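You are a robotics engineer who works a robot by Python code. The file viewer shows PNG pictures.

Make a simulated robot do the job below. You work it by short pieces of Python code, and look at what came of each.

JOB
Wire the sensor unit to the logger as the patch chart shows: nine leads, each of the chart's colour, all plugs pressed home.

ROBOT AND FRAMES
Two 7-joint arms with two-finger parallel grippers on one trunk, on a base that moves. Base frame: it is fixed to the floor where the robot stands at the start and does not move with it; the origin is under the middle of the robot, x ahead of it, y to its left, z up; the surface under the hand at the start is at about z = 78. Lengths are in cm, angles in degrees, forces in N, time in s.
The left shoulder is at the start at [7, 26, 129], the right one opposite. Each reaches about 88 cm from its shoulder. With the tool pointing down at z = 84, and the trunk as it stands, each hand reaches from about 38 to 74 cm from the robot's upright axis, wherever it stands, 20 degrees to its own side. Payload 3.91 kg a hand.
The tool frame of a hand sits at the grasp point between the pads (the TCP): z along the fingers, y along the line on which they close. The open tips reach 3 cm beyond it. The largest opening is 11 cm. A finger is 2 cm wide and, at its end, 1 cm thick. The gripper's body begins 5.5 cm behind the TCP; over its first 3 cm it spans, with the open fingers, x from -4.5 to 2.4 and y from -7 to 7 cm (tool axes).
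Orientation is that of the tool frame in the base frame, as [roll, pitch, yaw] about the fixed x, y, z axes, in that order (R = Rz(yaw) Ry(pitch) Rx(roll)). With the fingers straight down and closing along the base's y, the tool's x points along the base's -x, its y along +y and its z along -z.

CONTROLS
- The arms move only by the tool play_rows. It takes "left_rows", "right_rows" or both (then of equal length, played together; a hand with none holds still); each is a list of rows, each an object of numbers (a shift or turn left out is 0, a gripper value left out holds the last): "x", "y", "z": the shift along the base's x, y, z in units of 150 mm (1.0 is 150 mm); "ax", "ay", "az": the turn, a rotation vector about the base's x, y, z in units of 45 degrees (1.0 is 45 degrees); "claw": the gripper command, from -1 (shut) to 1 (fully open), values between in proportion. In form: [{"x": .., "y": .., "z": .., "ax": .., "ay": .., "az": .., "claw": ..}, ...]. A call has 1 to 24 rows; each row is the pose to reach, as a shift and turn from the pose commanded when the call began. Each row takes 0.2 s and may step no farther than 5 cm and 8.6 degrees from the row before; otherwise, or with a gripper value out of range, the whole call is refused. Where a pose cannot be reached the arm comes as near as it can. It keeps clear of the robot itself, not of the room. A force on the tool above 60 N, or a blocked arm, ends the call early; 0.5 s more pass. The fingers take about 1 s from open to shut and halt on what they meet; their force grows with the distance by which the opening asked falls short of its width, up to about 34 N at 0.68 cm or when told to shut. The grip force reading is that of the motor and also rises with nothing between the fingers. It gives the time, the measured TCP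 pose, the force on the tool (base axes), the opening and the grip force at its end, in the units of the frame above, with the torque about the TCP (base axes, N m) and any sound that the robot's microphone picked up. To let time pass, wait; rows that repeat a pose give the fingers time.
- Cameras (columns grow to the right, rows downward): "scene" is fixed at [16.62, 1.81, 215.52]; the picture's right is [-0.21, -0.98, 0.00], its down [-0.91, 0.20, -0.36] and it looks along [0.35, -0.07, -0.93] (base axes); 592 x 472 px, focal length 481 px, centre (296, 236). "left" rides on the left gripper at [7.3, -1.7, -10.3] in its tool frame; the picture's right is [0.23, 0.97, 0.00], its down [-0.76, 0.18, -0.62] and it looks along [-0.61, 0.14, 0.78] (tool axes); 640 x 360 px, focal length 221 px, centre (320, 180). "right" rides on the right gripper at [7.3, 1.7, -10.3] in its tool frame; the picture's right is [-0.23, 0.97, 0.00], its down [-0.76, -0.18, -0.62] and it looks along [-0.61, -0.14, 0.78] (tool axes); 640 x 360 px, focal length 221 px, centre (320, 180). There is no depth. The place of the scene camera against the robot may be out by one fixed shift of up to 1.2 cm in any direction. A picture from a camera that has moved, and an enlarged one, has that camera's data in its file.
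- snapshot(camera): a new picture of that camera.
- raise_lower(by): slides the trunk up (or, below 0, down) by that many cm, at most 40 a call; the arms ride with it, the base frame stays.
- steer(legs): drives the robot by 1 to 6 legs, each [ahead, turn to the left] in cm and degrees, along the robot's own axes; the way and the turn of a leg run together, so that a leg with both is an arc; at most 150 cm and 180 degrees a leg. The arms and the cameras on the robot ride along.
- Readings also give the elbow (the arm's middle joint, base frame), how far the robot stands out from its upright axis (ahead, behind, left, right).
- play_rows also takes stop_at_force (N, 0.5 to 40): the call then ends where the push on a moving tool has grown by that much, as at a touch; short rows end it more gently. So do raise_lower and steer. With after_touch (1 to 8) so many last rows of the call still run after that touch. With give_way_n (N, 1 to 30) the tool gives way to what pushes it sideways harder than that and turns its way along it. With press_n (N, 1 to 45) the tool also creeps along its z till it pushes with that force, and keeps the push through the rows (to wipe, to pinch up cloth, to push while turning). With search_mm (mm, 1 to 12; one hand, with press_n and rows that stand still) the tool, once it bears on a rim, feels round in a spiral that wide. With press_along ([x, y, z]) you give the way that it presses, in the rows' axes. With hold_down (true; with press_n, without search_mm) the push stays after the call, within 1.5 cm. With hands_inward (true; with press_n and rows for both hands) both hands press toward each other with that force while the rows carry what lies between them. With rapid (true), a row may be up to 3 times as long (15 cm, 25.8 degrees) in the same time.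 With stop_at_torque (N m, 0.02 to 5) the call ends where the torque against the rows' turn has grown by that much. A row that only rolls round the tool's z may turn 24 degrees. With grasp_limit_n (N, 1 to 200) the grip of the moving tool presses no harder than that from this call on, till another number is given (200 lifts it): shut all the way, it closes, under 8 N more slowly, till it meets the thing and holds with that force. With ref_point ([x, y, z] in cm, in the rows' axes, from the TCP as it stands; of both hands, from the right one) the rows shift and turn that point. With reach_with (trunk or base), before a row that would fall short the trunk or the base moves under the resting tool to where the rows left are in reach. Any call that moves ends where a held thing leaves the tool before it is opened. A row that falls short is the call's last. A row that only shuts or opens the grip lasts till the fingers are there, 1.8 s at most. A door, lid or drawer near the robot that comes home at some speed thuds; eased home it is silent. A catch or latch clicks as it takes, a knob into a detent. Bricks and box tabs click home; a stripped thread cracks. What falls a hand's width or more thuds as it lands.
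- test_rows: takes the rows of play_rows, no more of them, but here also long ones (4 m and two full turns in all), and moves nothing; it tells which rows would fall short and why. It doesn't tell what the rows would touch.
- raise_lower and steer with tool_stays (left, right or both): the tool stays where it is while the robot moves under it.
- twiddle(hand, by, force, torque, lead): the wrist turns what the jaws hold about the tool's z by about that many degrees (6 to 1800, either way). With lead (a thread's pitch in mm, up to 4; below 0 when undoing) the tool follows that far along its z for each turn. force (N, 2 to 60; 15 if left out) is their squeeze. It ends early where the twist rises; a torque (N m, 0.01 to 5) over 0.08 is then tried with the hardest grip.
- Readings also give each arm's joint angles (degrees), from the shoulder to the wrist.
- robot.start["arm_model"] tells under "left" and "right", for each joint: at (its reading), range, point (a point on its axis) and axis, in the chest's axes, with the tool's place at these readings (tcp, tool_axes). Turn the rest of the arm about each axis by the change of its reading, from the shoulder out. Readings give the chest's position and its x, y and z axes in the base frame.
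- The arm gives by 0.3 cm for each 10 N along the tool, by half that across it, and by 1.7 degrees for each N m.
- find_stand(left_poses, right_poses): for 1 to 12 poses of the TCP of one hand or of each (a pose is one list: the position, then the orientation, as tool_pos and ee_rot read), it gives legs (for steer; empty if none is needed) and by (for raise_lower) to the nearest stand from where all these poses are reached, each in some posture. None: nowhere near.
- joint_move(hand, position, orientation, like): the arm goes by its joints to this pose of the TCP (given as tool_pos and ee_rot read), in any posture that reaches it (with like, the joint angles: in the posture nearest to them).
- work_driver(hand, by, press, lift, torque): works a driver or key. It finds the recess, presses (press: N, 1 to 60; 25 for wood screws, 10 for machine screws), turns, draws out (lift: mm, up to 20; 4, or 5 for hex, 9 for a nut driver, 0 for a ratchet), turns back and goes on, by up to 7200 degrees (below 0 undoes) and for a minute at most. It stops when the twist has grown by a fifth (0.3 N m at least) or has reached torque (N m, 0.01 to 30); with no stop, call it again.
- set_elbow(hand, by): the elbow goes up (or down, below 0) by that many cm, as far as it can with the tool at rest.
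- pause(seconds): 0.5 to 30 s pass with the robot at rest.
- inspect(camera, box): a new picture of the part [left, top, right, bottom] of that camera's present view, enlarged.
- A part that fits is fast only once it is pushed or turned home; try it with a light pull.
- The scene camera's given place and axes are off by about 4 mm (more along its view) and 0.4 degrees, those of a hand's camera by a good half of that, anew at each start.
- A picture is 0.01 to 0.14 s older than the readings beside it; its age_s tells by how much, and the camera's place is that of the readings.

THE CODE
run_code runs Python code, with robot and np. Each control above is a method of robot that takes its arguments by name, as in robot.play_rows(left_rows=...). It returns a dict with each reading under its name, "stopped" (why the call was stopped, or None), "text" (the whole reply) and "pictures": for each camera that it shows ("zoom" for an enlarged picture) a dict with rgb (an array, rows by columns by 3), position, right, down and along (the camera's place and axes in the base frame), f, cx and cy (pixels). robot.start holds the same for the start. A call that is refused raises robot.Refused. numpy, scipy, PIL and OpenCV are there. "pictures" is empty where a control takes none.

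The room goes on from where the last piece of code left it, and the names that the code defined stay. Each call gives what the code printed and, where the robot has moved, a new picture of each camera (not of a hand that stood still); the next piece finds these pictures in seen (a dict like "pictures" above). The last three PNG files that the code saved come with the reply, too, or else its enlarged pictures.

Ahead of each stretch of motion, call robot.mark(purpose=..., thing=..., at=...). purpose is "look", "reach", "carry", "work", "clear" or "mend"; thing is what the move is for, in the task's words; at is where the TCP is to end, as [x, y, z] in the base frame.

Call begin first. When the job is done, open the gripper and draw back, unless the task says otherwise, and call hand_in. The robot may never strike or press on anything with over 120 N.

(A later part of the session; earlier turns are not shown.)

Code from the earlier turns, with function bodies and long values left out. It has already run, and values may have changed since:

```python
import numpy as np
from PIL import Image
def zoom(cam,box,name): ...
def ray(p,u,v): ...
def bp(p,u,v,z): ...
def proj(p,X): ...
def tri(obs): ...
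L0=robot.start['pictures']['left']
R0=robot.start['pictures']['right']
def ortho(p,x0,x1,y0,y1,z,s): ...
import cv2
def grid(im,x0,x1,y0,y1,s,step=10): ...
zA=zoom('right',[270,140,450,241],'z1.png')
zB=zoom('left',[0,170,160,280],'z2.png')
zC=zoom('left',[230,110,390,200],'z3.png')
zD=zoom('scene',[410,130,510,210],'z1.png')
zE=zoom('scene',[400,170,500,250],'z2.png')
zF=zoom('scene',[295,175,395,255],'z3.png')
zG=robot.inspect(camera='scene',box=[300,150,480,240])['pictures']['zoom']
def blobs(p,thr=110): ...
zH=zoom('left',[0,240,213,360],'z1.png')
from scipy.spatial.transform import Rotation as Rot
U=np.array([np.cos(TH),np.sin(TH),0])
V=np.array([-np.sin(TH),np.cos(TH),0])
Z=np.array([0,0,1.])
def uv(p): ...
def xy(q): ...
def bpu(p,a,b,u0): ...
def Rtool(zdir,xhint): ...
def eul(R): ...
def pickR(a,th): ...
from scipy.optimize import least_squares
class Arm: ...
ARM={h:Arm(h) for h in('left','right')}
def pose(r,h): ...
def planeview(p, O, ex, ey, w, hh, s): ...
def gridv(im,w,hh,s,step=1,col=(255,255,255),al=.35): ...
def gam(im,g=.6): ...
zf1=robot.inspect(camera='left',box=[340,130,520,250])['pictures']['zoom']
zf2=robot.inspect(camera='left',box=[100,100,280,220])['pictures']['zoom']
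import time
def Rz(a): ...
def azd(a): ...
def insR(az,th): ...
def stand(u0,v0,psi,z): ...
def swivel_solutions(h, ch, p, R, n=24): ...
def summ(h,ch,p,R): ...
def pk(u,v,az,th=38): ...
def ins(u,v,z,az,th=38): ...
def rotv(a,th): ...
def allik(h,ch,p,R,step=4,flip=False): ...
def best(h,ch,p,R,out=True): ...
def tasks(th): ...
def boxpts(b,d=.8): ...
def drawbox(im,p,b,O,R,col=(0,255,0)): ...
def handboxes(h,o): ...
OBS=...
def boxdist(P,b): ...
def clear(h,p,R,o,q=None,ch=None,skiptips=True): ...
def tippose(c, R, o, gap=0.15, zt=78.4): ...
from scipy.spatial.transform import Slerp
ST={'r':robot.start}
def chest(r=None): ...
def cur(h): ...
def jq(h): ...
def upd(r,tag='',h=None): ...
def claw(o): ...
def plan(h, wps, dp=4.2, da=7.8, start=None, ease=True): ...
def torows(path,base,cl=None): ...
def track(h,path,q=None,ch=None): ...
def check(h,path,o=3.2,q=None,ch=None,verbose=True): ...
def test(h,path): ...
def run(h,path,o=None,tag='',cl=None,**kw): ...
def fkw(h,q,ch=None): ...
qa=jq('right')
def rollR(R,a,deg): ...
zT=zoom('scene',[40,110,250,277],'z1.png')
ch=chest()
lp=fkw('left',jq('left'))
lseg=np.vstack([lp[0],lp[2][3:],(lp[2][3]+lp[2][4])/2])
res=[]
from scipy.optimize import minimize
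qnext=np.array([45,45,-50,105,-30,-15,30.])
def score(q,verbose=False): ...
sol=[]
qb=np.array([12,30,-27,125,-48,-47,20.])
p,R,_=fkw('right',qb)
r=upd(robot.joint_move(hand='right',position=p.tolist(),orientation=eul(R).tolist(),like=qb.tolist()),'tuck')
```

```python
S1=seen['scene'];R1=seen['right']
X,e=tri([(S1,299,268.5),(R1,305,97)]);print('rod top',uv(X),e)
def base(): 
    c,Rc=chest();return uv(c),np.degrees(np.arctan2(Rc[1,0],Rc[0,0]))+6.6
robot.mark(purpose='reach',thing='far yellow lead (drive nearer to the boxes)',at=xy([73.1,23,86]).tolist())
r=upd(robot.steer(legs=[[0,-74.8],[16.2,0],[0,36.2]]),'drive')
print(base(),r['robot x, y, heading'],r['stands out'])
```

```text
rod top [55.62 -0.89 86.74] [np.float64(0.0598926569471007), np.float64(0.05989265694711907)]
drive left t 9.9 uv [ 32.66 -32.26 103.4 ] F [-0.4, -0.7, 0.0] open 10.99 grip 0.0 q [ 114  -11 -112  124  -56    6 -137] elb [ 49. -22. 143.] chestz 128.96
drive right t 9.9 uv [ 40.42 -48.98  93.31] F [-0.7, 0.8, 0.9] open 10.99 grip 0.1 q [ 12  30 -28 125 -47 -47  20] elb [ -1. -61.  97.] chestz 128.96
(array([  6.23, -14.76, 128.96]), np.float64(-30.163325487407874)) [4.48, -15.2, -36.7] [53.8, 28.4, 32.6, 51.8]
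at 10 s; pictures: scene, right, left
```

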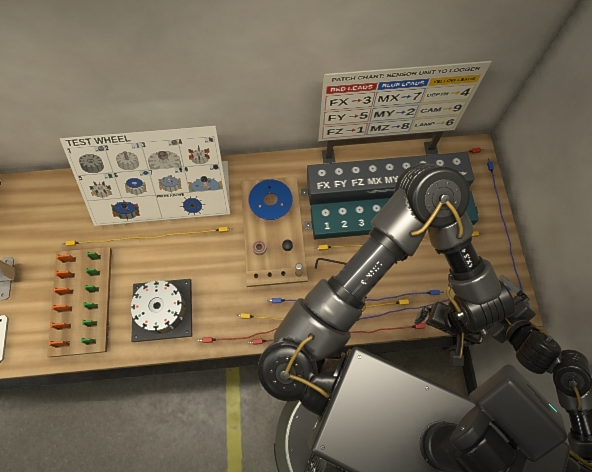

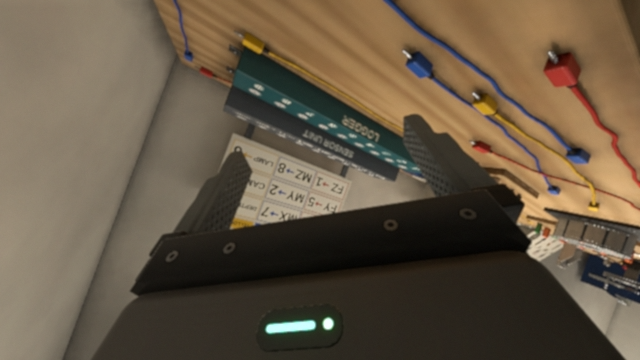

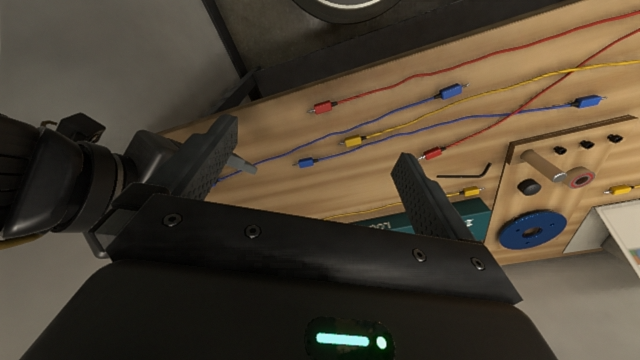

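```python
CAL={k:np.zeros(6) for k in('scene','left','right')}
def fix(p,c=None):
    # picture with the mount correction (camera axes: shift cm, turn deg) applied
    c=CAL[p['cam']] if c is None else c
    M=np.stack([p['right'],p['down'],p['along']],1);u_,_,v_=np.linalg.svd(M);M=u_@v_
    M2=M@Rot.from_rotvec(np.radians(c[3:])).as_matrix()
    return {**p,'position':np.array(p['position'])+M@c[:3],'right':M2[:,0],'down':M2[:,1],'along':M2[:,2]}
def projN(p,X):
    X=np.asarray(X,float)-p['position'];z=X@p['along']
    return np.stack([p['cx']+p['f']*(X@p['right'])/z,p['cy']+p['f']*(X@p['down'])/z],-1),z
def snap(cam):
    p=robot.snapshot(camera=cam)['pictures'][cam];p=dict(p);p['cam']=cam;return p
def zoomat(full,X,half,minw=None):
    cam=full['cam'];H,W=full['rgb'].shape[:2];c,z=projN(fix(full),X)
    if z<=0 or not(0<c[0]<W and 0<c[1]<H): return None
    hh=max(half*full['f']/z*np.hypot(1,np.hypot(c[0]-W/2,c[1]-H/2)/full['f']),H/12);hh=min(hh,H/2);hw=hh*W/H
    l=int(np.clip(c[0]-hw,0,W-2*hw));t=int(np.clip(c[1]-hh,0,H-2*hh))
    p=dict(robot.inspect(camera=cam,box=[l,t,min(W,int(l+2*hw)),min(H,int(t+2*hh))])['pictures']['zoom']);p['cam']=cam;return p
def cmask(rgb,col):
    f=cv2.GaussianBlur(rgb.astype(np.float32),(0,0),.8)+1;r,g,b=f[...,0],f[...,1],f[...,2]
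    if col=='R': return (g/r<.5)&(r>45)&(b/r<.55)&((g-b)/r<.2)
    if col=='B': return (b/r>1.35)&(b>40)&(b/g>1.25)
    if col=='Y': return (b/g<.45)&(g/r>.66)&(r>55)
PD=np.array([2.8,1.4,1.4,.15]);ZT=78.4
SG=np.array([[i,j,k] for i in(-1,1) for j in(-1,1) for k in(-1,1)],float)
def plugR(az): a=azd(az);return np.stack([a,np.cross(Z,a),Z],1)
def sil(p,c,R,pts,dims=None):
    d=PD if dims is None else dims
    C,z=projN(p,c+(SG*(d[:3]/2-d[3]))@R.T);H=C[cv2.convexHull(C.astype(np.float32),returnPoints=False)[:,0]]
    E=np.roll(H,-1,0)-H;L=np.linalg.norm(E,axis=1)+1e-9;D=pts[:,None]-H[None]
    t=np.clip((D*E).sum(-1)/L**2,0,1);dist=np.linalg.norm(D-t[...,None]*E,axis=-1).min(1)
    cr=E[:,0]*D[...,1]-E[:,1]*D[...,0];ins=(cr>=0).all(1)|(cr<=0).all(1)
    return np.where(ins,-dist,dist)*z.mean()/p['f']-d[3]
def contour(p,X,col,tol=2.2):
    pf=fix(p);c,z=projN(pf,X);s=p['f']/z
    m=cmask(p['rgb'],col).astype(np.uint8);k=max(3,int(.25*s)|1)
    m=cv2.morphologyEx(m,cv2.MORPH_CLOSE,cv2.getStructuringElement(cv2.MORPH_ELLIPSE,(k,k)));k=max(3,int(.55*s)|1)
    mo=cv2.morphologyEx(m,cv2.MORPH_OPEN,cv2.getStructuringElement(cv2.MORPH_ELLIPSE,(k,k)))
    mo=cv2.dilate(mo,np.ones((max(3,k//3),)*2,np.uint8))&m
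    cs=[x for x in cv2.findContours(mo,cv2.RETR_EXTERNAL,cv2.CHAIN_APPROX_NONE)[0] if cv2.contourArea(x)>.8*s*s]
    if not cs: return None
    x=min(cs,key=lambda x:np.linalg.norm(x[:,0].mean(0)-c))
    if np.linalg.norm(x[:,0].mean(0)-c)>tol*s: return None
    pts=x[:,0].astype(float)+.5;pts+=.5*(pts-pts.mean(0))/np.linalg.norm(pts-pts.mean(0),axis=1)[:,None]
    return pts[np.linspace(0,len(pts)-1,70).astype(int)]
def drawplug(p,c,R,pts=None,g=.8):
    im=gam(p['rgb'],g).copy();pf=fix(p)
    if pts is not None:
        for x in pts: cv2.circle(im,tuple(x.astype(int)),1,(255,0,255),-1)
    drawbox(im,pf,[(-d/2,d/2) for d in PD[:3]],c,R)
    a,b=[tuple(int(x*16-8) for x in proj(pf,c+R[:,0]*s_)) for s_ in(PD[0]/2,PD[0]/2+1.2)];cv2.line(im,a,b,(0,255,255),1,cv2.LINE_AA,4)
    return im
def sheet(ims,name,w=320,h=200,n=4):
    T=[]
    for im in ims:
        s=min(w/im.shape[1],h/im.shape[0]);x=cv2.resize(im,None,fx=s,fy=s,interpolation=cv2.INTER_AREA);t=np.zeros((h,w,3),np.uint8);t[:x.shape[0],:x.shape[1]]=x[:h,:w];T.append(t)
    while len(T)%n: T.append(np.zeros((h,w,3),np.uint8))
    Image.fromarray(np.vstack([np.hstack(T[i:i+n]) for i in range(0,len(T),n)])).save(name)
PL={'Y1l':(64.3,-9.1,90),'Y1r':(64.1,-55.3,-90),'B1r':(47,-39.7,-90),'B1l':(49,6.9,84),'Y2r':(45.2,-30.3,-90),'Y2l':(45.5,16.3,84),'R2r':(51.9,-17.1,-65),'R2l':(39.7,26.7,90),'B2l':(41.2,-14.2,90),'B2r':(46.2,-60.7,-85),'R1r':(37.9,-33.9,-90),'R1l':(37.8,13,90),'B3n':(39.5,-65.4,180),'B3f':(86.5,-66,0),'R3r':(92.5,-62.75,-90),'Y3r':(73.1,21.1,-90),'Y3l':(72.9,67.2,90)}
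POBS=[];F={c:snap(c) for c in CAL}
for nm,(u_,v_,az) in PL.items():
    X=xy([u_,v_,79.1])
    for c in F:
        if c!='scene' and np.linalg.norm(X-F[c]['position'])>70: continue
        z_=zoomat(F[c],X,3)
        if z_ is None: continue
        pts=contour(z_,X,nm[0])
        if pts is not None: POBS.append((nm,z_,pts))
for z_,c in((zC,'left'),(zD,'scene'),(zE,'scene'),(zF,'scene'),(zA,'right'),(zf1,'left'),(zf2,'left'),(R0,'right'),(L0,'left'),(R1,'right')):
    z_=dict(z_);z_['cam']=c
    for nm,(u_,v_,az) in PL.items():
        X=xy([u_,v_,79.1]);cc,d=projN(z_,X);s=z_['f']/d;H,W=z_['rgb'].shape[:2]
        if d>0 and s>4.2 and 2*s<cc[0]<W-2*s and 1.5*s<cc[1]<H-1.5*s:
            pts=contour(z_,X,nm[0])
            if pts is not None: POBS.append((nm,z_,pts))
print([(n,p['cam']) for n,p,_ in POBS],len(POBS))
def crop(im,p,X,half=3):
    c,z=projN(fix(p),X);s=int(half*p['f']/z);M=np.float32([[100/s,0,150-c[0]*100/s],[0,100/s,100-c[1]*100/s]]);return cv2.warpAffine(im,M,(300,200))
ims=[]
for i,(nm,p,pts) in enumerate(POBS):
    X=xy([*PL[nm][:2],79.1]);im=gam(p['rgb'],.8).copy()
    for x in pts: im[int(np.clip(x[1],0,im.shape[0]-1)),int(np.clip(x[0],0,im.shape[1]-1))]=(0,255,0)
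    im=crop(im,p,X);cv2.putText(im,'%d %s %s'%(i,nm,p['cam']),(3,18),0,.6,(255,255,255),2);ims.append(im)
sheet(ims,'z1.png',210,140,8)
```

```text
[('Y1l', 'scene'), ('Y1l', 'left'), ('Y1r', 'scene'), ('Y1r', 'right'), ('B1r', 'scene'), ('B1r', 'left'), ('B1r', 'right'), ('B1l', 'scene'), ('B1l', 'left'), ('B1l', 'right'), ('Y2r', 'scene'), ('Y2r', 'left'), ('Y2r', 'right'), ('Y2l', 'scene'), ('R2r', 'left'), ('R2r', 'right'), ('R2l', 'scene'), ('B2l', 'left'), ('B2l', 'right'), ('R1r', 'scene'), ('R1r', 'left'), ('R1r', 'right'), ('R1l', 'scene'), ('B3f', 'scene'), ('B3f', 'right'), ('R3r', 'scene'), ('R3r', 'right'), ('Y3r', 'scene'), ('Y3l', 'scene'), ('B1l', 'left'), ('Y2l', 'left'), ('R1l', 'left'), ('B3f', 'scene'), ('R3r', 'scene'), ('Y1r', 'scene'), ('Y1l', 'scene'), ('Y1r', 'right'), ('Y2l', 'left'), ('R2l', 'left'), ('Y1l', 'left'), ('Y1l', 'right'), ('Y1r', 'right'), ('B1r', 'right'), ('Y2r', 'right'), ('R2r', 'right'), ('B2l', 'right'), ('B2r', 'right'), ('R1r', 'right'), ('B3n', 'right'), ('Y1l', 'left'), ('B1r', 'left'), ('B1l', 'left'), ('Y2r', 'left'), ('Y2l', 'left'), ('R2l', 'left'), ('B2l', 'left'), ('R1r', 'left'), ('R1l', 'left'), ('B1l', 'right'), ('Y2l', 'right'), ('R1l', 'right')] 61
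at 10 s; pictures: z1.png
```

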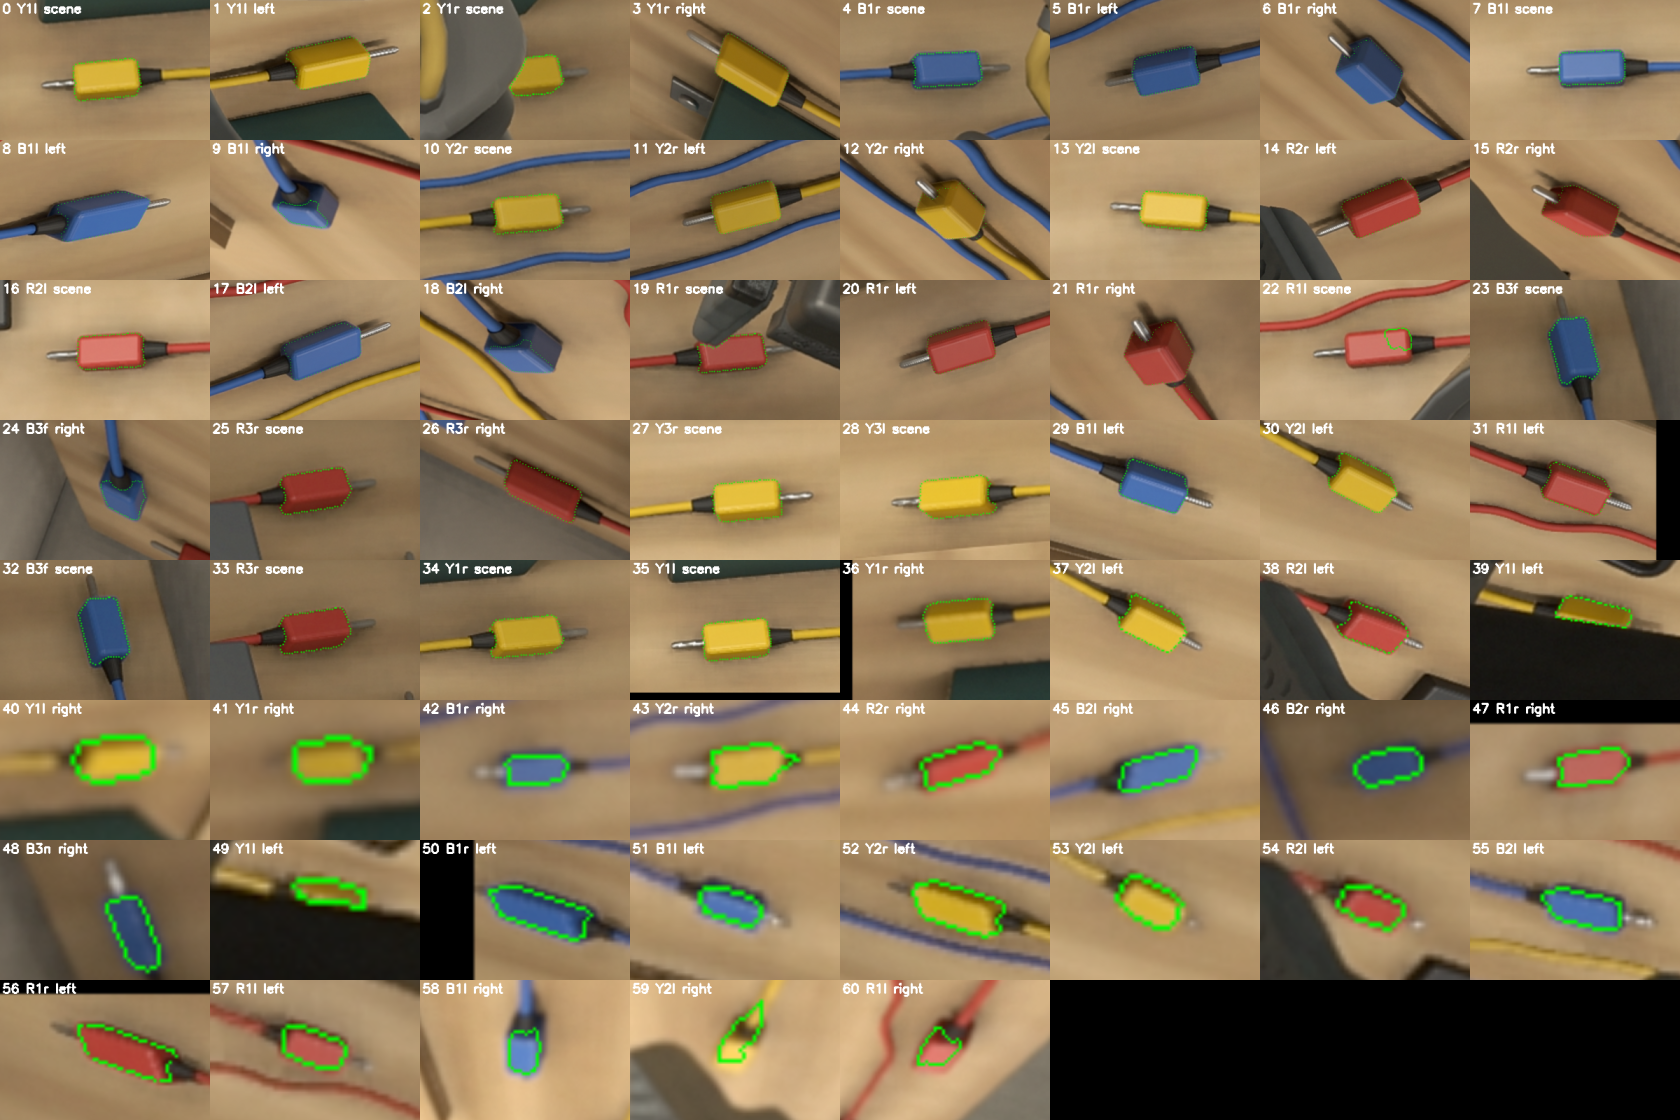

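```python
PADZ={}
ims=[]
for h in('left','right'):
    O,R=cur(h)
    for g in(1,-1):
        z_=zoomat(F[h],O+R@[0,g*5.5,3],1.0);PADZ[h,g]=(z_,O,R);im=gam(z_['rgb'],.55).copy()
        for x in(1,-1):
            c=proj(z_,O+R@[x,g*5.5,3]);cv2.circle(im,tuple(c.astype(int)),3,(255,0,0),1);print(h,g,x,c)
        ims.append(im)
Image.fromarray(np.vstack([np.hstack(ims[:2]),np.hstack(ims[2:])])).save('z1.png')
```

```text
left 1 1 [360.92 110.24]
left 1 -1 [289.5  247.12]
left -1 1 [327.43  96.61]
left -1 -1 [328.39 265.02]
right 1 1 [323.82  93.96]
right 1 -1 [323.58 261.28]
right -1 1 [286.74 113.46]
right -1 -1 [358.58 249.35]
at 10 s; pictures: z1.png
```

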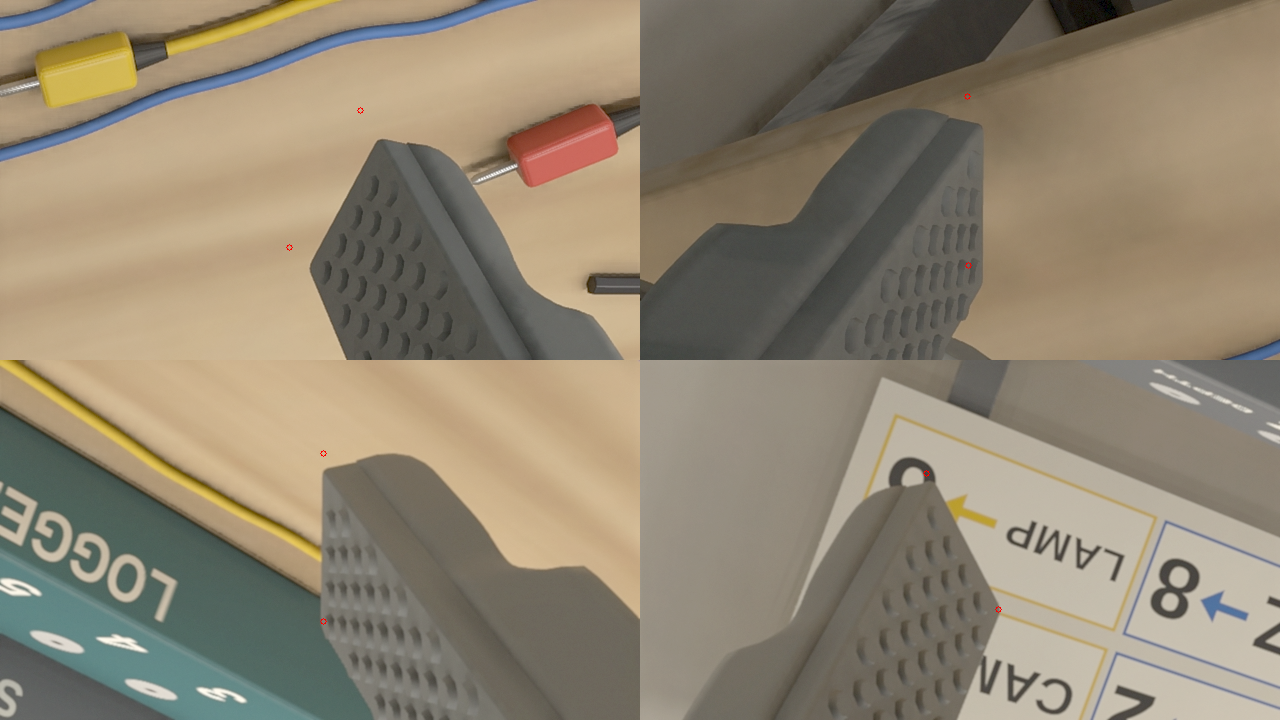

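```python
POBS=[o for i,o in enumerate(POBS) if i not in(2,9,18,19,22,39,49,58,59,60,24)]
PADO=[('left',1,1,(380,139)),('left',1,-1,(309,268)),('left',-1,1,(343,125)),('left',-1,-1,(342,280)),('right',1,1,(323,110)),('right',1,-1,(321,264)),('right',-1,1,(293,120)),('right',-1,-1,(360,251))]
SP=np.array([-31.4,5.15,0,73.7,82.5,85.0,86.5,0.0])  # v middle, pitch, turn(deg), uL,zL,uS,zS, dv of sensor row
def sock(row,k,sp=None):
    s=SP if sp is None else sp;v=-(k-5)*s[1]+(s[7] if row=='S' else 0);u=s[3] if row=='L' else s[5];t=np.radians(s[2])
    return xy([u-v*np.sin(t),s[0]+v+(u-79)*np.sin(t),s[4] if row=='L' else s[6]])
def ring(p,X,tol=1.2):
    # centre of the white ring nearest to X, from a level view of the panel
    pf=fix(p);s=40;im=planeview(pf,X,U,V,(-2.5,2.5),(-2.5,2.5),s).astype(np.float32);g=cv2.GaussianBlur(im.min(2),(0,0),1.5)
    yy,xx=np.mgrid[:200,:200];best_=None
    for thr in(.5,):
        hi=np.percentile(g[np.hypot(xx-100,yy-100)<55],88);lo=np.percentile(g,35)
        if hi<lo*1.35+8: return None
        m=(g>lo+(hi-lo)*thr).astype(np.uint8)
        for c in cv2.findContours(m,cv2.RETR_EXTERNAL,cv2.CHAIN_APPROX_NONE)[0]:
            if len(c)<60: continue
            e=cv2.fitEllipse(c);A=cv2.contourArea(c);r=np.sqrt(A/np.pi)/s
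            if abs(r-1.08)<.14 and abs(e[1][0]/e[1][1]-1)<.13 and abs(A/(np.pi*e[1][0]*e[1][1]/4)-1)<.02 and np.hypot(e[0][0]-99.5,e[0][1]-99.5)<tol*s:
                return proj(pf,X+U*(e[0][0]-99.5)/s+V*(e[0][1]-99.5)/s),r
    return None
SOBS=[]
def addsock(p,verbose=True):
    H,W=p['rgb'].shape[:2];got=[]
    for row in'LS':
        for k in range(1,10):
            X=sock(row,k);c,z=projN(fix(p),X)
            if z>0 and 5<c[0]<W-5 and 5<c[1]<H-5:
                r_=ring(p,X)
                if r_ is not None: SOBS.append((row,k,{a:b for a,b in p.items() if a!='rgb'},r_[0]));got.append('%s%d'%(row,k))
    if verbose: print(p['cam'],got)
for z_,c in((zG,'scene'),(zB,'left'),(zH,'left'),(zD,'scene'),(zE,'scene'),(zF,'scene')): addsock({**z_,'cam':c})
for k in(2,4,6,8):
    z_=zoomat(F['right'],sock('L',k),4);addsock(z_)
XOBS=[]
def BA(verbose=True):
    global PD,ZT,SP,PADG
    names=sorted({o[0] for o in POBS})
    x0=np.r_[CAL['scene'],CAL['left'],CAL['right'],PD,ZT,SP,PADG,np.ravel([PL[n] for n in names])]
    def f(x):
        cal={'scene':x[:6],'left':x[6:12],'right':x[12:18]};pd=x[18:22];zt=x[22];sp=x[23:31];pg=x[31:34];pl=dict(zip(names,x[34:].reshape(-1,3)));r=[]
        r+=[x[:3]/.8,x[3:6]/.4,x[6:9]/.2,x[9:12]/.25,x[12:15]/.2,x[15:18]/.25,(pg-[.95,5.5,3])/.05,[(pd[3]-.15)/.03,(pd[1]-pd[2])/.01,sp[7]/.1]]
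        for nm,p,pts in POBS:
            q=pl[nm];pf=fix(p,cal[p['cam']]);c=xy([q[0],q[1],zt+pd[2]/2]);d=np.linalg.norm(c-pf['position'])
            sg=.03+.3*d/p['f']+.0008*d*(p['cam']!='scene');e=sil(pf,c,plugR(q[2]),pts,pd)/sg
            r.append(.3*np.sign(e)*np.sqrt(2*np.log1p(e**2/2)))
        for row,k,p,c in SOBS:
            pf=fix(p,cal[p['cam']]);cc,z=projN(pf,sock(row,k,sp));r.append((cc-c)*z/p['f']/(.04+.001*z*(p['cam']!='scene')))
        for h,g,xx,c in PADO:
            p,O,R=PADZ[h,g];pf=fix(p,cal[h]);cc,z=projN(pf,O+R@[xx*pg[0],g*pg[1],pg[2]]);r.append((cc-c)*z/p['f']/.04)
        for fn in XOBS: r.append(fn(cal,pd,zt,sp))
        return np.concatenate([np.ravel(a) for a in r])
    s=least_squares(f,x0,max_nfev=25,x_scale=np.r_[np.ones(34)*.1,np.tile([.1,.1,2],len(names))],diff_step=None);x=s.x
    CAL.update(scene=x[:6],left=x[6:12],right=x[12:18]);PD=x[18:22];ZT=x[22];SP=x[23:31];PADG=x[31:34]
    for n,q in zip(names,x[34:].reshape(-1,3)): PL[n]=tuple(q)
    sd=np.sqrt(np.diag(np.linalg.pinv(s.jac.T@s.jac)))
    if verbose: print('cost',s.cost.round(1),len(s.fun),CAL,'\nPD',PD,'ZT %.2f +- %.2f'%(ZT,sd[22]),'SP',SP,sd[23:31],'pad',PADG)
PADG=np.array([.95,5.5,3.])
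t0=time.time();BA();print(time.time()-t0)
for n in PL: print(n,np.round(PL[n],2))
```

```text
scene ['L1', 'L2', 'L3', 'L4', 'L5', 'L6', 'L7', 'L8', 'L9', 'S1', 'S2', 'S3', 'S4', 'S5', 'S6', 'S7', 'S8', 'S9']
left ['L6', 'L7', 'L8', 'S6', 'S7', 'S8']
left ['S6', 'S7', 'S8']
scene ['L7', 'L8', 'L9', 'S7', 'S8', 'S9']
scene ['L6', 'L7', 'L8', 'L9']
scene ['L1', 'L2', 'L3', 'L4']
right ['L3', 'L4', 'L5']
right ['L3', 'L4', 'L5', 'L6', 'S5']
right ['L4', 'L5', 'L6', 'L7', 'L8', 'S5', 'S6', 'S7']
right ['L6', 'L7', 'L8', 'L9', 'S8', 'S9']
cost 122.8 3666 {'scene': array([ 0.12,  0.8 , -0.06,  0.28, -0.25, -0.17]), 'left': array([-0.2 , -0.28, -0.01, -0.16,  0.04, -0.18]), 'right': array([-0.04, -0.06, -0.14, -0.12,  0.1 , -0.19])} 
PD [2.69 1.3  1.31 0.16] ZT 78.22 +- 0.04 SP [-30.92   5.17   0.12  73.66  82.63  85.1   86.63  -0.01] [0.06 0.01 0.07 0.05 0.05 0.06 0.06 0.02] pad [0.95 5.52 2.96]
99.72289729118347
Y1l [63.89 -8.63 90.49]
Y1r [ 63.98 -54.73 -90.05]
B1r [ 47.11 -39.36 -92.71]
B1l [48.93  6.62 86.11]
Y2r [ 45.09 -29.95 -90.38]
Y2l [45.27 15.91 79.8 ]
R2r [ 51.85 -16.52 -78.54]
R2l [39.45 26.87 87.76]
B2l [ 41.12 -14.04  95.64]
B2r [ 46.3  -59.77 -76.96]
R1r [ 37.84 -33.35 -89.86]
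R1l [37.73 12.81 89.25]
B3n [ 40.6  -64.72 180.05]
B3f [ 86.73 -65.43  -0.69]
R3r [ 92.76 -62.16 -85.99]
Y3r [ 72.52  21.16 -89.86]
Y3l [72.34 67.41 90.95]
at 10 s; pictures: 084_zoom.png, 085_zoom.png, 086_zoom.png
```

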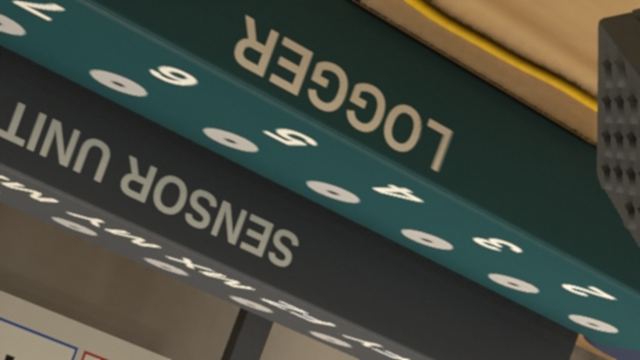

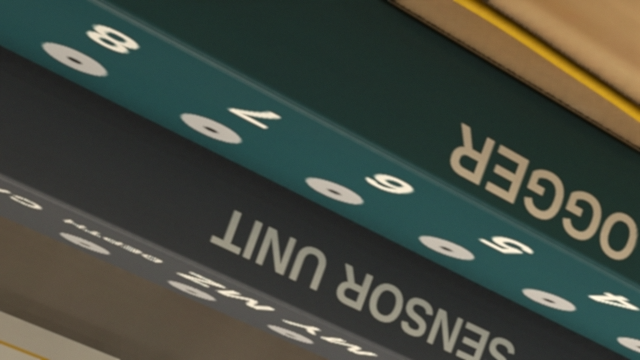

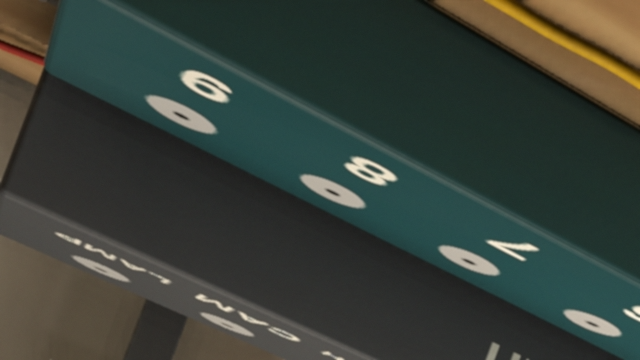

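```python
OBS.update({'sensor':((78.4,88.1),(-56.0,-5.9),(70,86.65)),'logger':((66.9,76.7),(-56.0,-5.9),(70,82.65)),'table':((34.4,99),(-68.3,150),(70,78.22)),'wall':((-100,200),(-100,-73.3),(0,300)),
 'rod':((54.5,56.7),(-2,.3),(70,87)),'tray':((53,88),(-3.3,14.8),(70,82.5)),'hub':((42,59),(30,47),(70,84)),'fins':((40,70),(53,71),(70,84))})
for i in range(5): OBS['card%d'%i]=((77.2+3.2*i,95),(18,61),(70,83.2+5*i))
def grasp(c,az,th,gap=.12,s_=-.05,roll=0):
    # tool pose for a plug lying at bench (u,v) with its pin toward az
    a=azd(az);R=pickR(a,th)
    if roll: R=Rot.from_rotvec(a*np.radians(roll)).as_matrix()@R
    tip=xy([c[0],c[1],ZT+gap+np.sin(np.radians(th))*1.0])+a*s_
    return tip-R[:,2]*3,R
pg,Rg=grasp(PL['Y3r'][:2],PL['Y3r'][2],27)
p0,R0_=cur('left');mid=xy([52,0,103]);Rm=Slerp([0,1],Rot.from_matrix([R0_,Rg]))(.52).as_matrix()
path=plan('left',[(mid,Rm),(pg+Z*5.5,Rg)]);tr=check('left',path);test('left',path+[(pg,Rg)])
print(clear('left',pg,Rg,3.2))
print([np.round(t[0]).astype(int).tolist() for t in tr[::4]])
```

```text
rows 19 clear 2.2 card0 @18 ikerr 16.86 margins [33  7  1  1  1 11  1] qend [  70   55 -146  120  -83 -104 -171] elbow end [ 59.  20. 119.] min v -20.0 min z 119.0
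test: left hand would fall short: row 4, 5, 6, 7, 8, 9, 10, 11, 12, 13, 14, 15, 16, 17, 18, 19, 20 (row 4: joint 4 at its end (1 is at the shoulder); short by 2.8 cm and 2.0 degrees; another posture of the arm reaches the last pose; with reach_with the robot looks for a place from which the rows are in reach)
(np.float64(1.5785513903564095), 'card0')
[[114, -9, -112, 128, -55, 3, -138], [135, -7, -146, 143, -7, -11, -171], [117, 17, -146, 143, -55, -18, -171], [97, 35, -146, 143, -83, -83, -152], [81, 58, -146, 132, -83, -94, -171]]
at 10 s; pictures: scene
```

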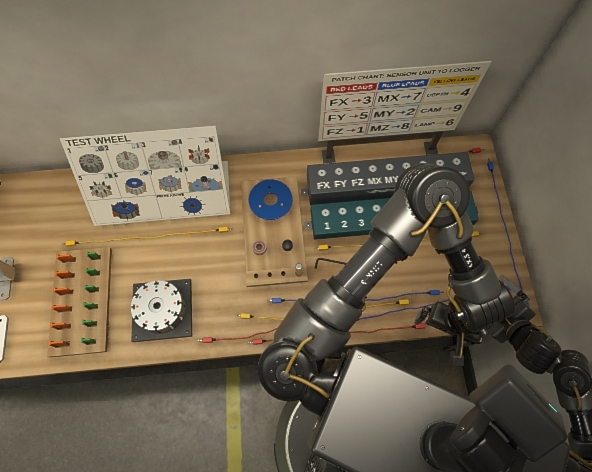

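```python
def jcheck(h,qb,o=11,n=12,show=True):
    qa=jq(h);out=[]
    for s_ in np.linspace(0,1,n):
        q=qa+(np.array(qb)-qa)*s_;p,R,pts=fkw(h,q);c=clear(h,p,R,o,q,chest());out.append(c)
        if show: print('  ',uv(p),'elb',np.round(uv(pts[3])),'%.1f %s'%c)
    return min(out)
def postures(h,p,R,step=6,out=True,ch=None):
    return sorted([o for o in allik(h,ch or chest(),p,R,step=step) if o[1][1]>-64 and o[1][2]>90 and (o[0][2]<45 or not out)],key=lambda o:-o[2])
ph=pg+Z*8-U*3
for o in postures('left',ph,Rg,8)[:6]: print(np.round(o[0]),np.round(o[1]),round(o[2]))
qh=postures('left',ph,Rg,8)[0][0];print(jcheck('left',qh))
```

```text
[ 14.  84. -39.  75. -56.  27.  20.] [ 47.  35. 124.] 28
[  85.   86. -121.   78.  -42.   31.   28.] [ 48.  34. 127.] 26
[  1.  78. -13.  71. -69.  19.  12.] [ 47.  34. 120.] 15
   [ 32.71 -32.11 103.29] elb [ 49. -22. 143.] 25.6 table
   [ 31.83 -34.84 103.99] elb [ 55. -18. 138.] 25.4 table
   [ 33.32 -36.93 104.55] elb [ 59. -14. 132.] 26.3 table
   [ 36.96 -37.86 104.21] elb [ 61.  -9. 127.] 24.5 table
   [ 42.14 -37.06 102.54] elb [ 62.  -3. 121.] 20.9 table
   [ 48.09 -34.08  99.5 ] elb [ 61.   4. 117.] 16.4 table
   [ 53.98 -28.66  95.49] elb [ 60.  10. 114.] 11.8 logger
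   [ 59.15 -20.82  91.26] elb [ 57.  17. 113.] 7.3 logger
   [ 63.19 -10.95  87.76] elb [ 54.  23. 113.] 2.3 tray
   [66.05  0.25 85.9 ] elb [ 52.  28. 115.] -1.6 tray
   [68.   11.81 86.37] elb [ 49.  32. 119.] 0.0 tray
   [69.54 22.62 89.44] elb [ 47.  35. 124.] 3.3 card0
(np.float64(-1.5556403461520603), 'tray')
at 10 s; pictures: none, as the robot has not moved
```

```python
for dz,du in((8,-2),(10,-1)):
    ph=pg+Z*dz+U*du
    for o in postures('left',ph,Rg,3):
        if o[2]>12: print(dz,np.round(o[0]),np.round(o[1]),round(o[2]),jcheck('left',o[0],show=False))
```

```text
8 [  72.   85. -106.   74.  -45.   32.   26.] [ 49.  34. 126.] 39 (np.float64(3.0453694459200733), 'tray')
8 [ 49.  85. -80.  73. -50.  30.  23.] [ 49.  34. 125.] 34 (np.float64(1.0891754317164128), 'tray')
8 [ 32.  84. -58.  72. -55.  28.  20.] [ 48.  34. 124.] 29 (np.float64(-0.3461999160682865), 'tray')
8 [ 20.  82. -42.  71. -60.  26.  17.] [ 48.  34. 123.] 24 (np.float64(-1.0479431728309123), 'tray')
8 [ 13.  80. -31.  69. -65.  23.  14.] [ 48.  34. 122.] 19 (np.float64(-1.329840478031599), 'tray')
8 [  92.   84. -130.   75.  -40.   33.   29.] [ 49.  34. 127.] 17 (np.float64(3.111048269777133), 'card1')
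8 [ 10.  78. -22.  68. -69.  20.  11.] [ 48.  34. 121.] 15 (np.float64(-1.3741633249115779), 'tray')
10 [ 68.  85. -96.  73. -52.  32.  23.] [ 49.  34. 126.] 32 (np.float64(2.358430015282618), 'card1')
10 [ 47.  84. -71.  71. -57.  30.  20.] [ 49.  34. 125.] 27 (np.float64(2.360848786560735), 'card1')
10 [  90.   85. -122.   74.  -47.   33.   26.] [ 49.  34. 127.] 25 (np.float64(2.3574458481540783), 'card1')
10 [ 32.  83. -51.  70. -62.  27.  17.] [ 49.  34. 124.] 22 (np.float64(1.21324214775521), 'tray')
10 [ 22.  81. -37.  68. -67.  24.  14.] [ 48.  34. 123.] 17 (np.float64(0.6492318590552344), 'tray')
10 [ 17.  79. -27.  67. -72.  21.  11.] [ 48.  34. 122.] 12 (np.float64(0.46378203771155313), 'tray')
at 10 s; pictures: none, as the robot has not moved
```

```python
ph=pg+Z*11-U*2
c=[(jcheck('left',o[0],show=False)[0],o) for o in postures('left',ph,Rg,2) if o[2]>20]
for a_,o in c: print(round(a_,1),np.round(o[0]),round(o[2]))
qh=min([o[0] for a_,o in c],key=lambda q:abs(q[0]-75));m_=jcheck('left',qh)
assert m_[0]>2.5
robot.mark(purpose='reach',thing='far yellow lead, right plug',at=pg.tolist())
r=upd(robot.joint_move(hand='left',position=ph.tolist(),orientation=eul(Rg).tolist(),like=qh.tolist()),'toY3','left')
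def fitplug(p,c0,col,free_z=False,show=None):
    X=xy([c0[0],c0[1],ZT+PD[2]/2]);pts=contour(p,X,col)
    if pts is None: print('no plug found');return None
    pf=fix(p);best_=None
    for da in(0,-25,25):
        f=lambda x:sil(pf,xy([x[0],x[1],ZT+PD[2]/2+(x[3] if free_z else 0)]),plugR(x[2]),pts)
        o,d=ray(pf,*pts.mean(0));g=uv(o+d*(X[2]-o[2])/d[2])
        s=least_squares(f,[g[0],g[1],c0[2]+da]+([0] if free_z else []),loss='cauchy',f_scale=.025,x_scale=[.1,.1,3,.1][:4 if free_z else 3])
        if best_ is None or s.cost<best_.cost: best_=s
    s=best_;x=s.x;print('plug',p['cam'],np.round(x,2),'med res %.3f'%np.median(np.abs(s.fun)))
    c=xy([x[0],x[1],ZT+PD[2]/2+(x[3] if free_z else 0)])
    if show: Image.fromarray(drawplug(p,c,plugR(x[2]),pts)).save(show)
    return x,pts
Fl=snap('left');z_=zoomat(Fl,xy([*PL['Y3r'][:2],ZT+.65]),2.6);x,pts=fitplug(z_,PL['Y3r'],'Y',show='z1.png');fitplug(z_,PL['Y3r'],'Y',True);POBS.append(('Y3r',z_,pts))
```

```text
3.5 [ 70.  87. -97.  76. -53.  30.  24.] 31
2.5 [ 41.  87. -65.  76. -56.  29.  22.] 28
1.2 [ 23.  86. -44.  75. -60.  27.  20.] 24
0.6 [ 14.  84. -31.  74. -63.  25.  18.] 21
   [ 32.71 -32.11 103.29] elb [ 49. -22. 143.] 25.6 table
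   [ 35.96 -33.72 103.97] elb [ 54. -18. 141.] 25.8 table
   [ 40.21 -34.37 104.2 ] elb [ 58. -13. 138.] 26.1 table
   [ 45.22 -33.82 103.83] elb [ 61.  -8. 136.] 24.4 logger
   [ 50.66 -31.86 102.82] elb [ 63.  -2. 133.] 19.0 logger
   [ 56.16 -28.36 101.22] elb [ 63.   4. 130.] 14.5 logger
   [ 61.33 -23.23  99.17] elb [ 63.   9. 128.] 10.9 logger
   [ 65.79 -16.49  96.91] elb [ 62.  15. 126.] 8.2 logger
   [69.18 -8.27 94.73] elb [ 59.  21. 125.] 6.5 tray
   [71.21  1.22 93.01] elb [ 56.  26. 125.] 5.5 tray
   [71.7  11.66 92.12] elb [ 52.  31. 126.] 5.6 tray
   [70.54 22.63 92.44] elb [ 48.  35. 127.] 3.5 card1
toY3 left t 13.8 uv [70.52 22.59 92.41] F [-0.6, 0.4, -1.0] open 10.99 grip 0.0 q [ 70  88 -96  77 -53  30  24] elb [ 48.  35. 127.] chestz 128.76
plug left [ 72.68  21.3  -90.53] med res 0.015
plug left [ 72.57  21.67 -89.62   0.49] med res 0.008
at 14 s; pictures: scene, left, z1.png
```

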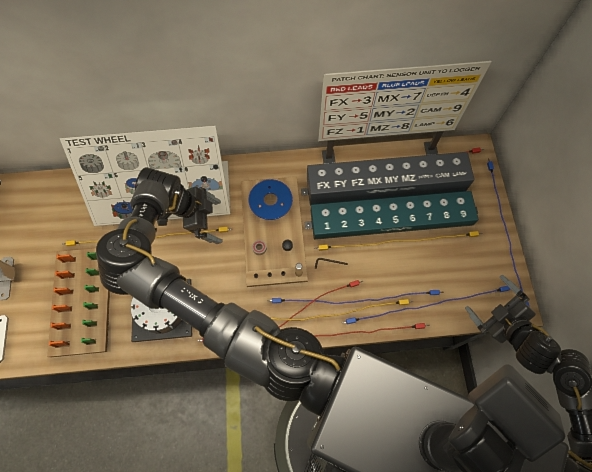

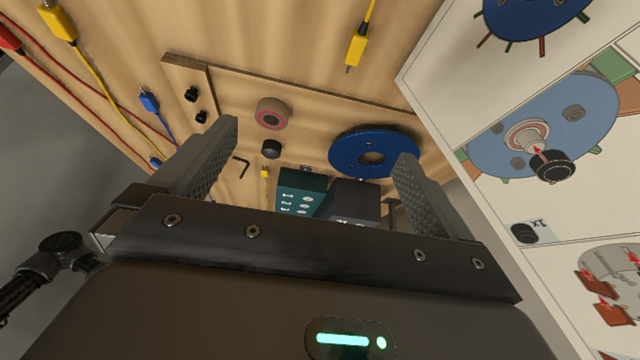

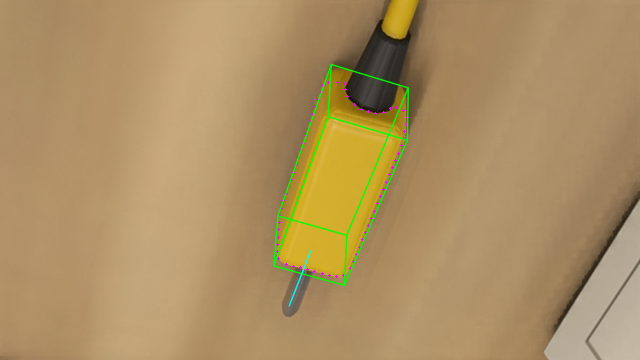

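```python
def descend(h,pg,Rg,o=3.0,via=None,tag='grip',dp=3.2):
    wps=([via] if via is not None else [])+[(pg,Rg)]
    path=plan(h,wps,dp=dp);check(h,path,o);t_=robot.test_rows(**{h+'_rows':torows(path,cur(h))})
    if any('short' in k for k in t_): print(t_['text']);return None
    n=len(path);cl=[claw(o)]*n+[claw(o),-1,-1]
    return run(h,path+[(pg,Rg)]*3,cl=cl,tag=tag)
PL['Y3r']=(72.65,21.35,-90.3)
pg,Rg=grasp(PL['Y3r'][:2],PL['Y3r'][2],27,gap=.15)
r=descend('left',pg,Rg,via=(pg+Z*3.5,Rg),dp=2.6)
p,R=cur('left');print('err',uv(p-pg),np.degrees(Rot.from_matrix(R@Rg.T).as_rotvec()))
```

```text
rows 6 clear 1.5 card0 @5 ikerr 0.02 margins [101  61  46  55  33  76 147] qend [  55   74 -101   57  -35   39   25] elbow end [ 52.  30. 121.] min v 30.0 min z 121.0
grip left t 16.5 uv [72.74 22.67 81.45] F [1.3, 0.6, 1.7] open 1.3 grip 33.5 q [  55   73 -101   56  -35   39   25] elb [ 53.  29. 121.] chestz 129.2
err [ 0.08 -0.09 -0.05] [0.13 0.25 0.16]
at 16 s; pictures: scene, left
```

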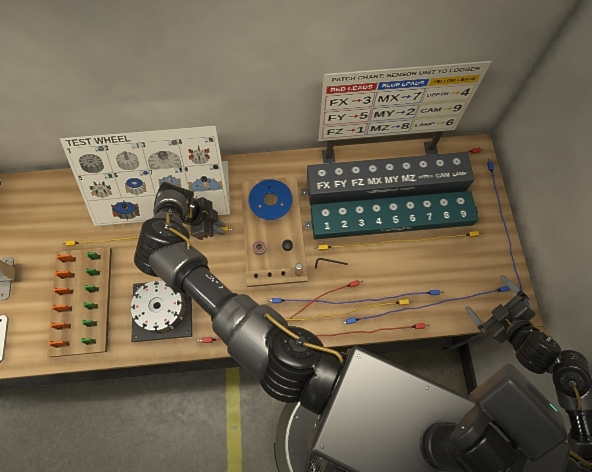

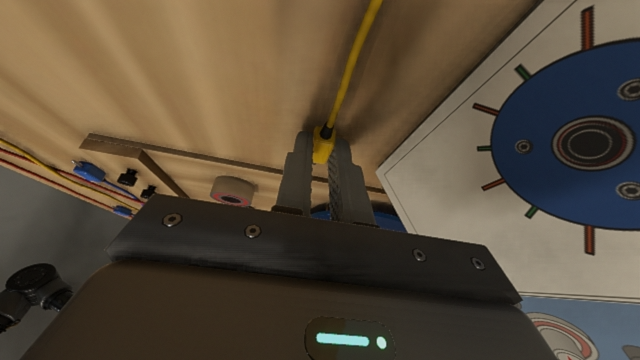

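```python
HELD={}
def sethold(h,q):
    # plug's place in the tool frame from where it lay
    p,R=cur(h);c=R.T@(xy([q[0],q[1],ZT+PD[2]/2])-p);c[1]=0
    a=R.T@azd(q[2]);a[1]=0;a/=np.linalg.norm(a);up=np.cross(a,[0,1,0]);up*=np.sign(up@(R.T@Z))
    HELD[h]=(c,np.stack([a,np.cross(up,a),up],1));print('held c',c,'axis',a,'tilt',np.degrees(np.arctan2(a[2],-a[0])).round(1))
def heldw(h): p,R=cur(h);c,Rp=HELD[h];return p+R@c,R@Rp
def showheld(h,name='z1.png',half=2.0):
    Fh=snap(h);c,Rp=heldw(h);z_=zoomat(Fh,c,half);im=drawplug(z_,c,Rp,g=.65)
    Image.fromarray(np.hstack([gam(z_['rgb'],.65),im])).save(name);return z_
sethold('left',PL['Y3r']);zh1=showheld('left')
```

```text
held c [-0.01  0.    2.89] axis [-0.89  0.    0.45] tilt 26.9
at 16 s; pictures: z1.png
```

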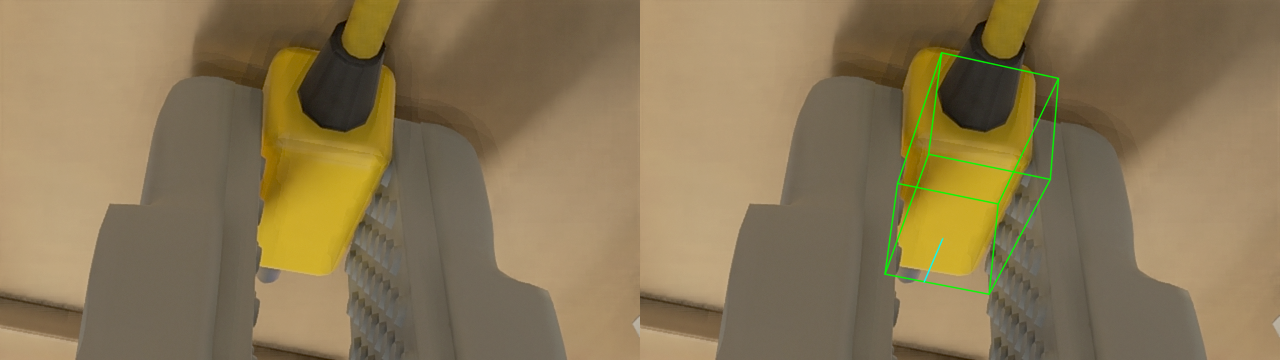

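```python
def drawpads(im,z_,h,o=None,O=None,R=None):
    if O is None: O,R=cur(h)
    o=o or ST['r'][h+'_opening'];pf=fix(z_)
    for g in(1,-1):
        C=[O+R@[x*PADG[0],g*(o/2+PADG[1]-5.5),z] for x,z in((1,-2),(1,PADG[2]),(-1,PADG[2]),(-1,-2))]
        for a,b in zip(C[:-1],C[1:]): cv2.line(im,tuple(int(x*16-8) for x in proj(pf,a)),tuple(int(x*16-8) for x in proj(pf,b)),(255,0,0),1,cv2.LINE_AA,4)
    return im
im=drawpads(gam(zh1['rgb'],.65).copy(),zh1,'left')
ims=[drawpads(gam(PADZ['left',g][0]['rgb'],.6).copy(),PADZ['left',g][0],'left',11,*PADZ['left',g][1:]) for g in(1,-1)]
Image.fromarray(np.vstack([cv2.resize(im,None,fx=2,fy=2),np.hstack(ims)])).save('z1.png')
O,R=cur('left');print('cam in tool',R.T@(zh1['position']-O),R.T@zh1['along'],R.T@zh1['right'])
p_,O,R=PADZ['left',1];print('cam in tool',R.T@(p_['position']-O),R.T@p_['along'],R.T@p_['right'])
```

```text
cam in tool [  7.36  -1.86 -10.51] [-0.61  0.14  0.78] [ 0.23  0.97 -0.  ]
cam in tool [  7.3   -1.57 -10.34] [-0.61  0.14  0.78] [ 0.23  0.97 -0.  ]
at 16 s; pictures: z1.png
```

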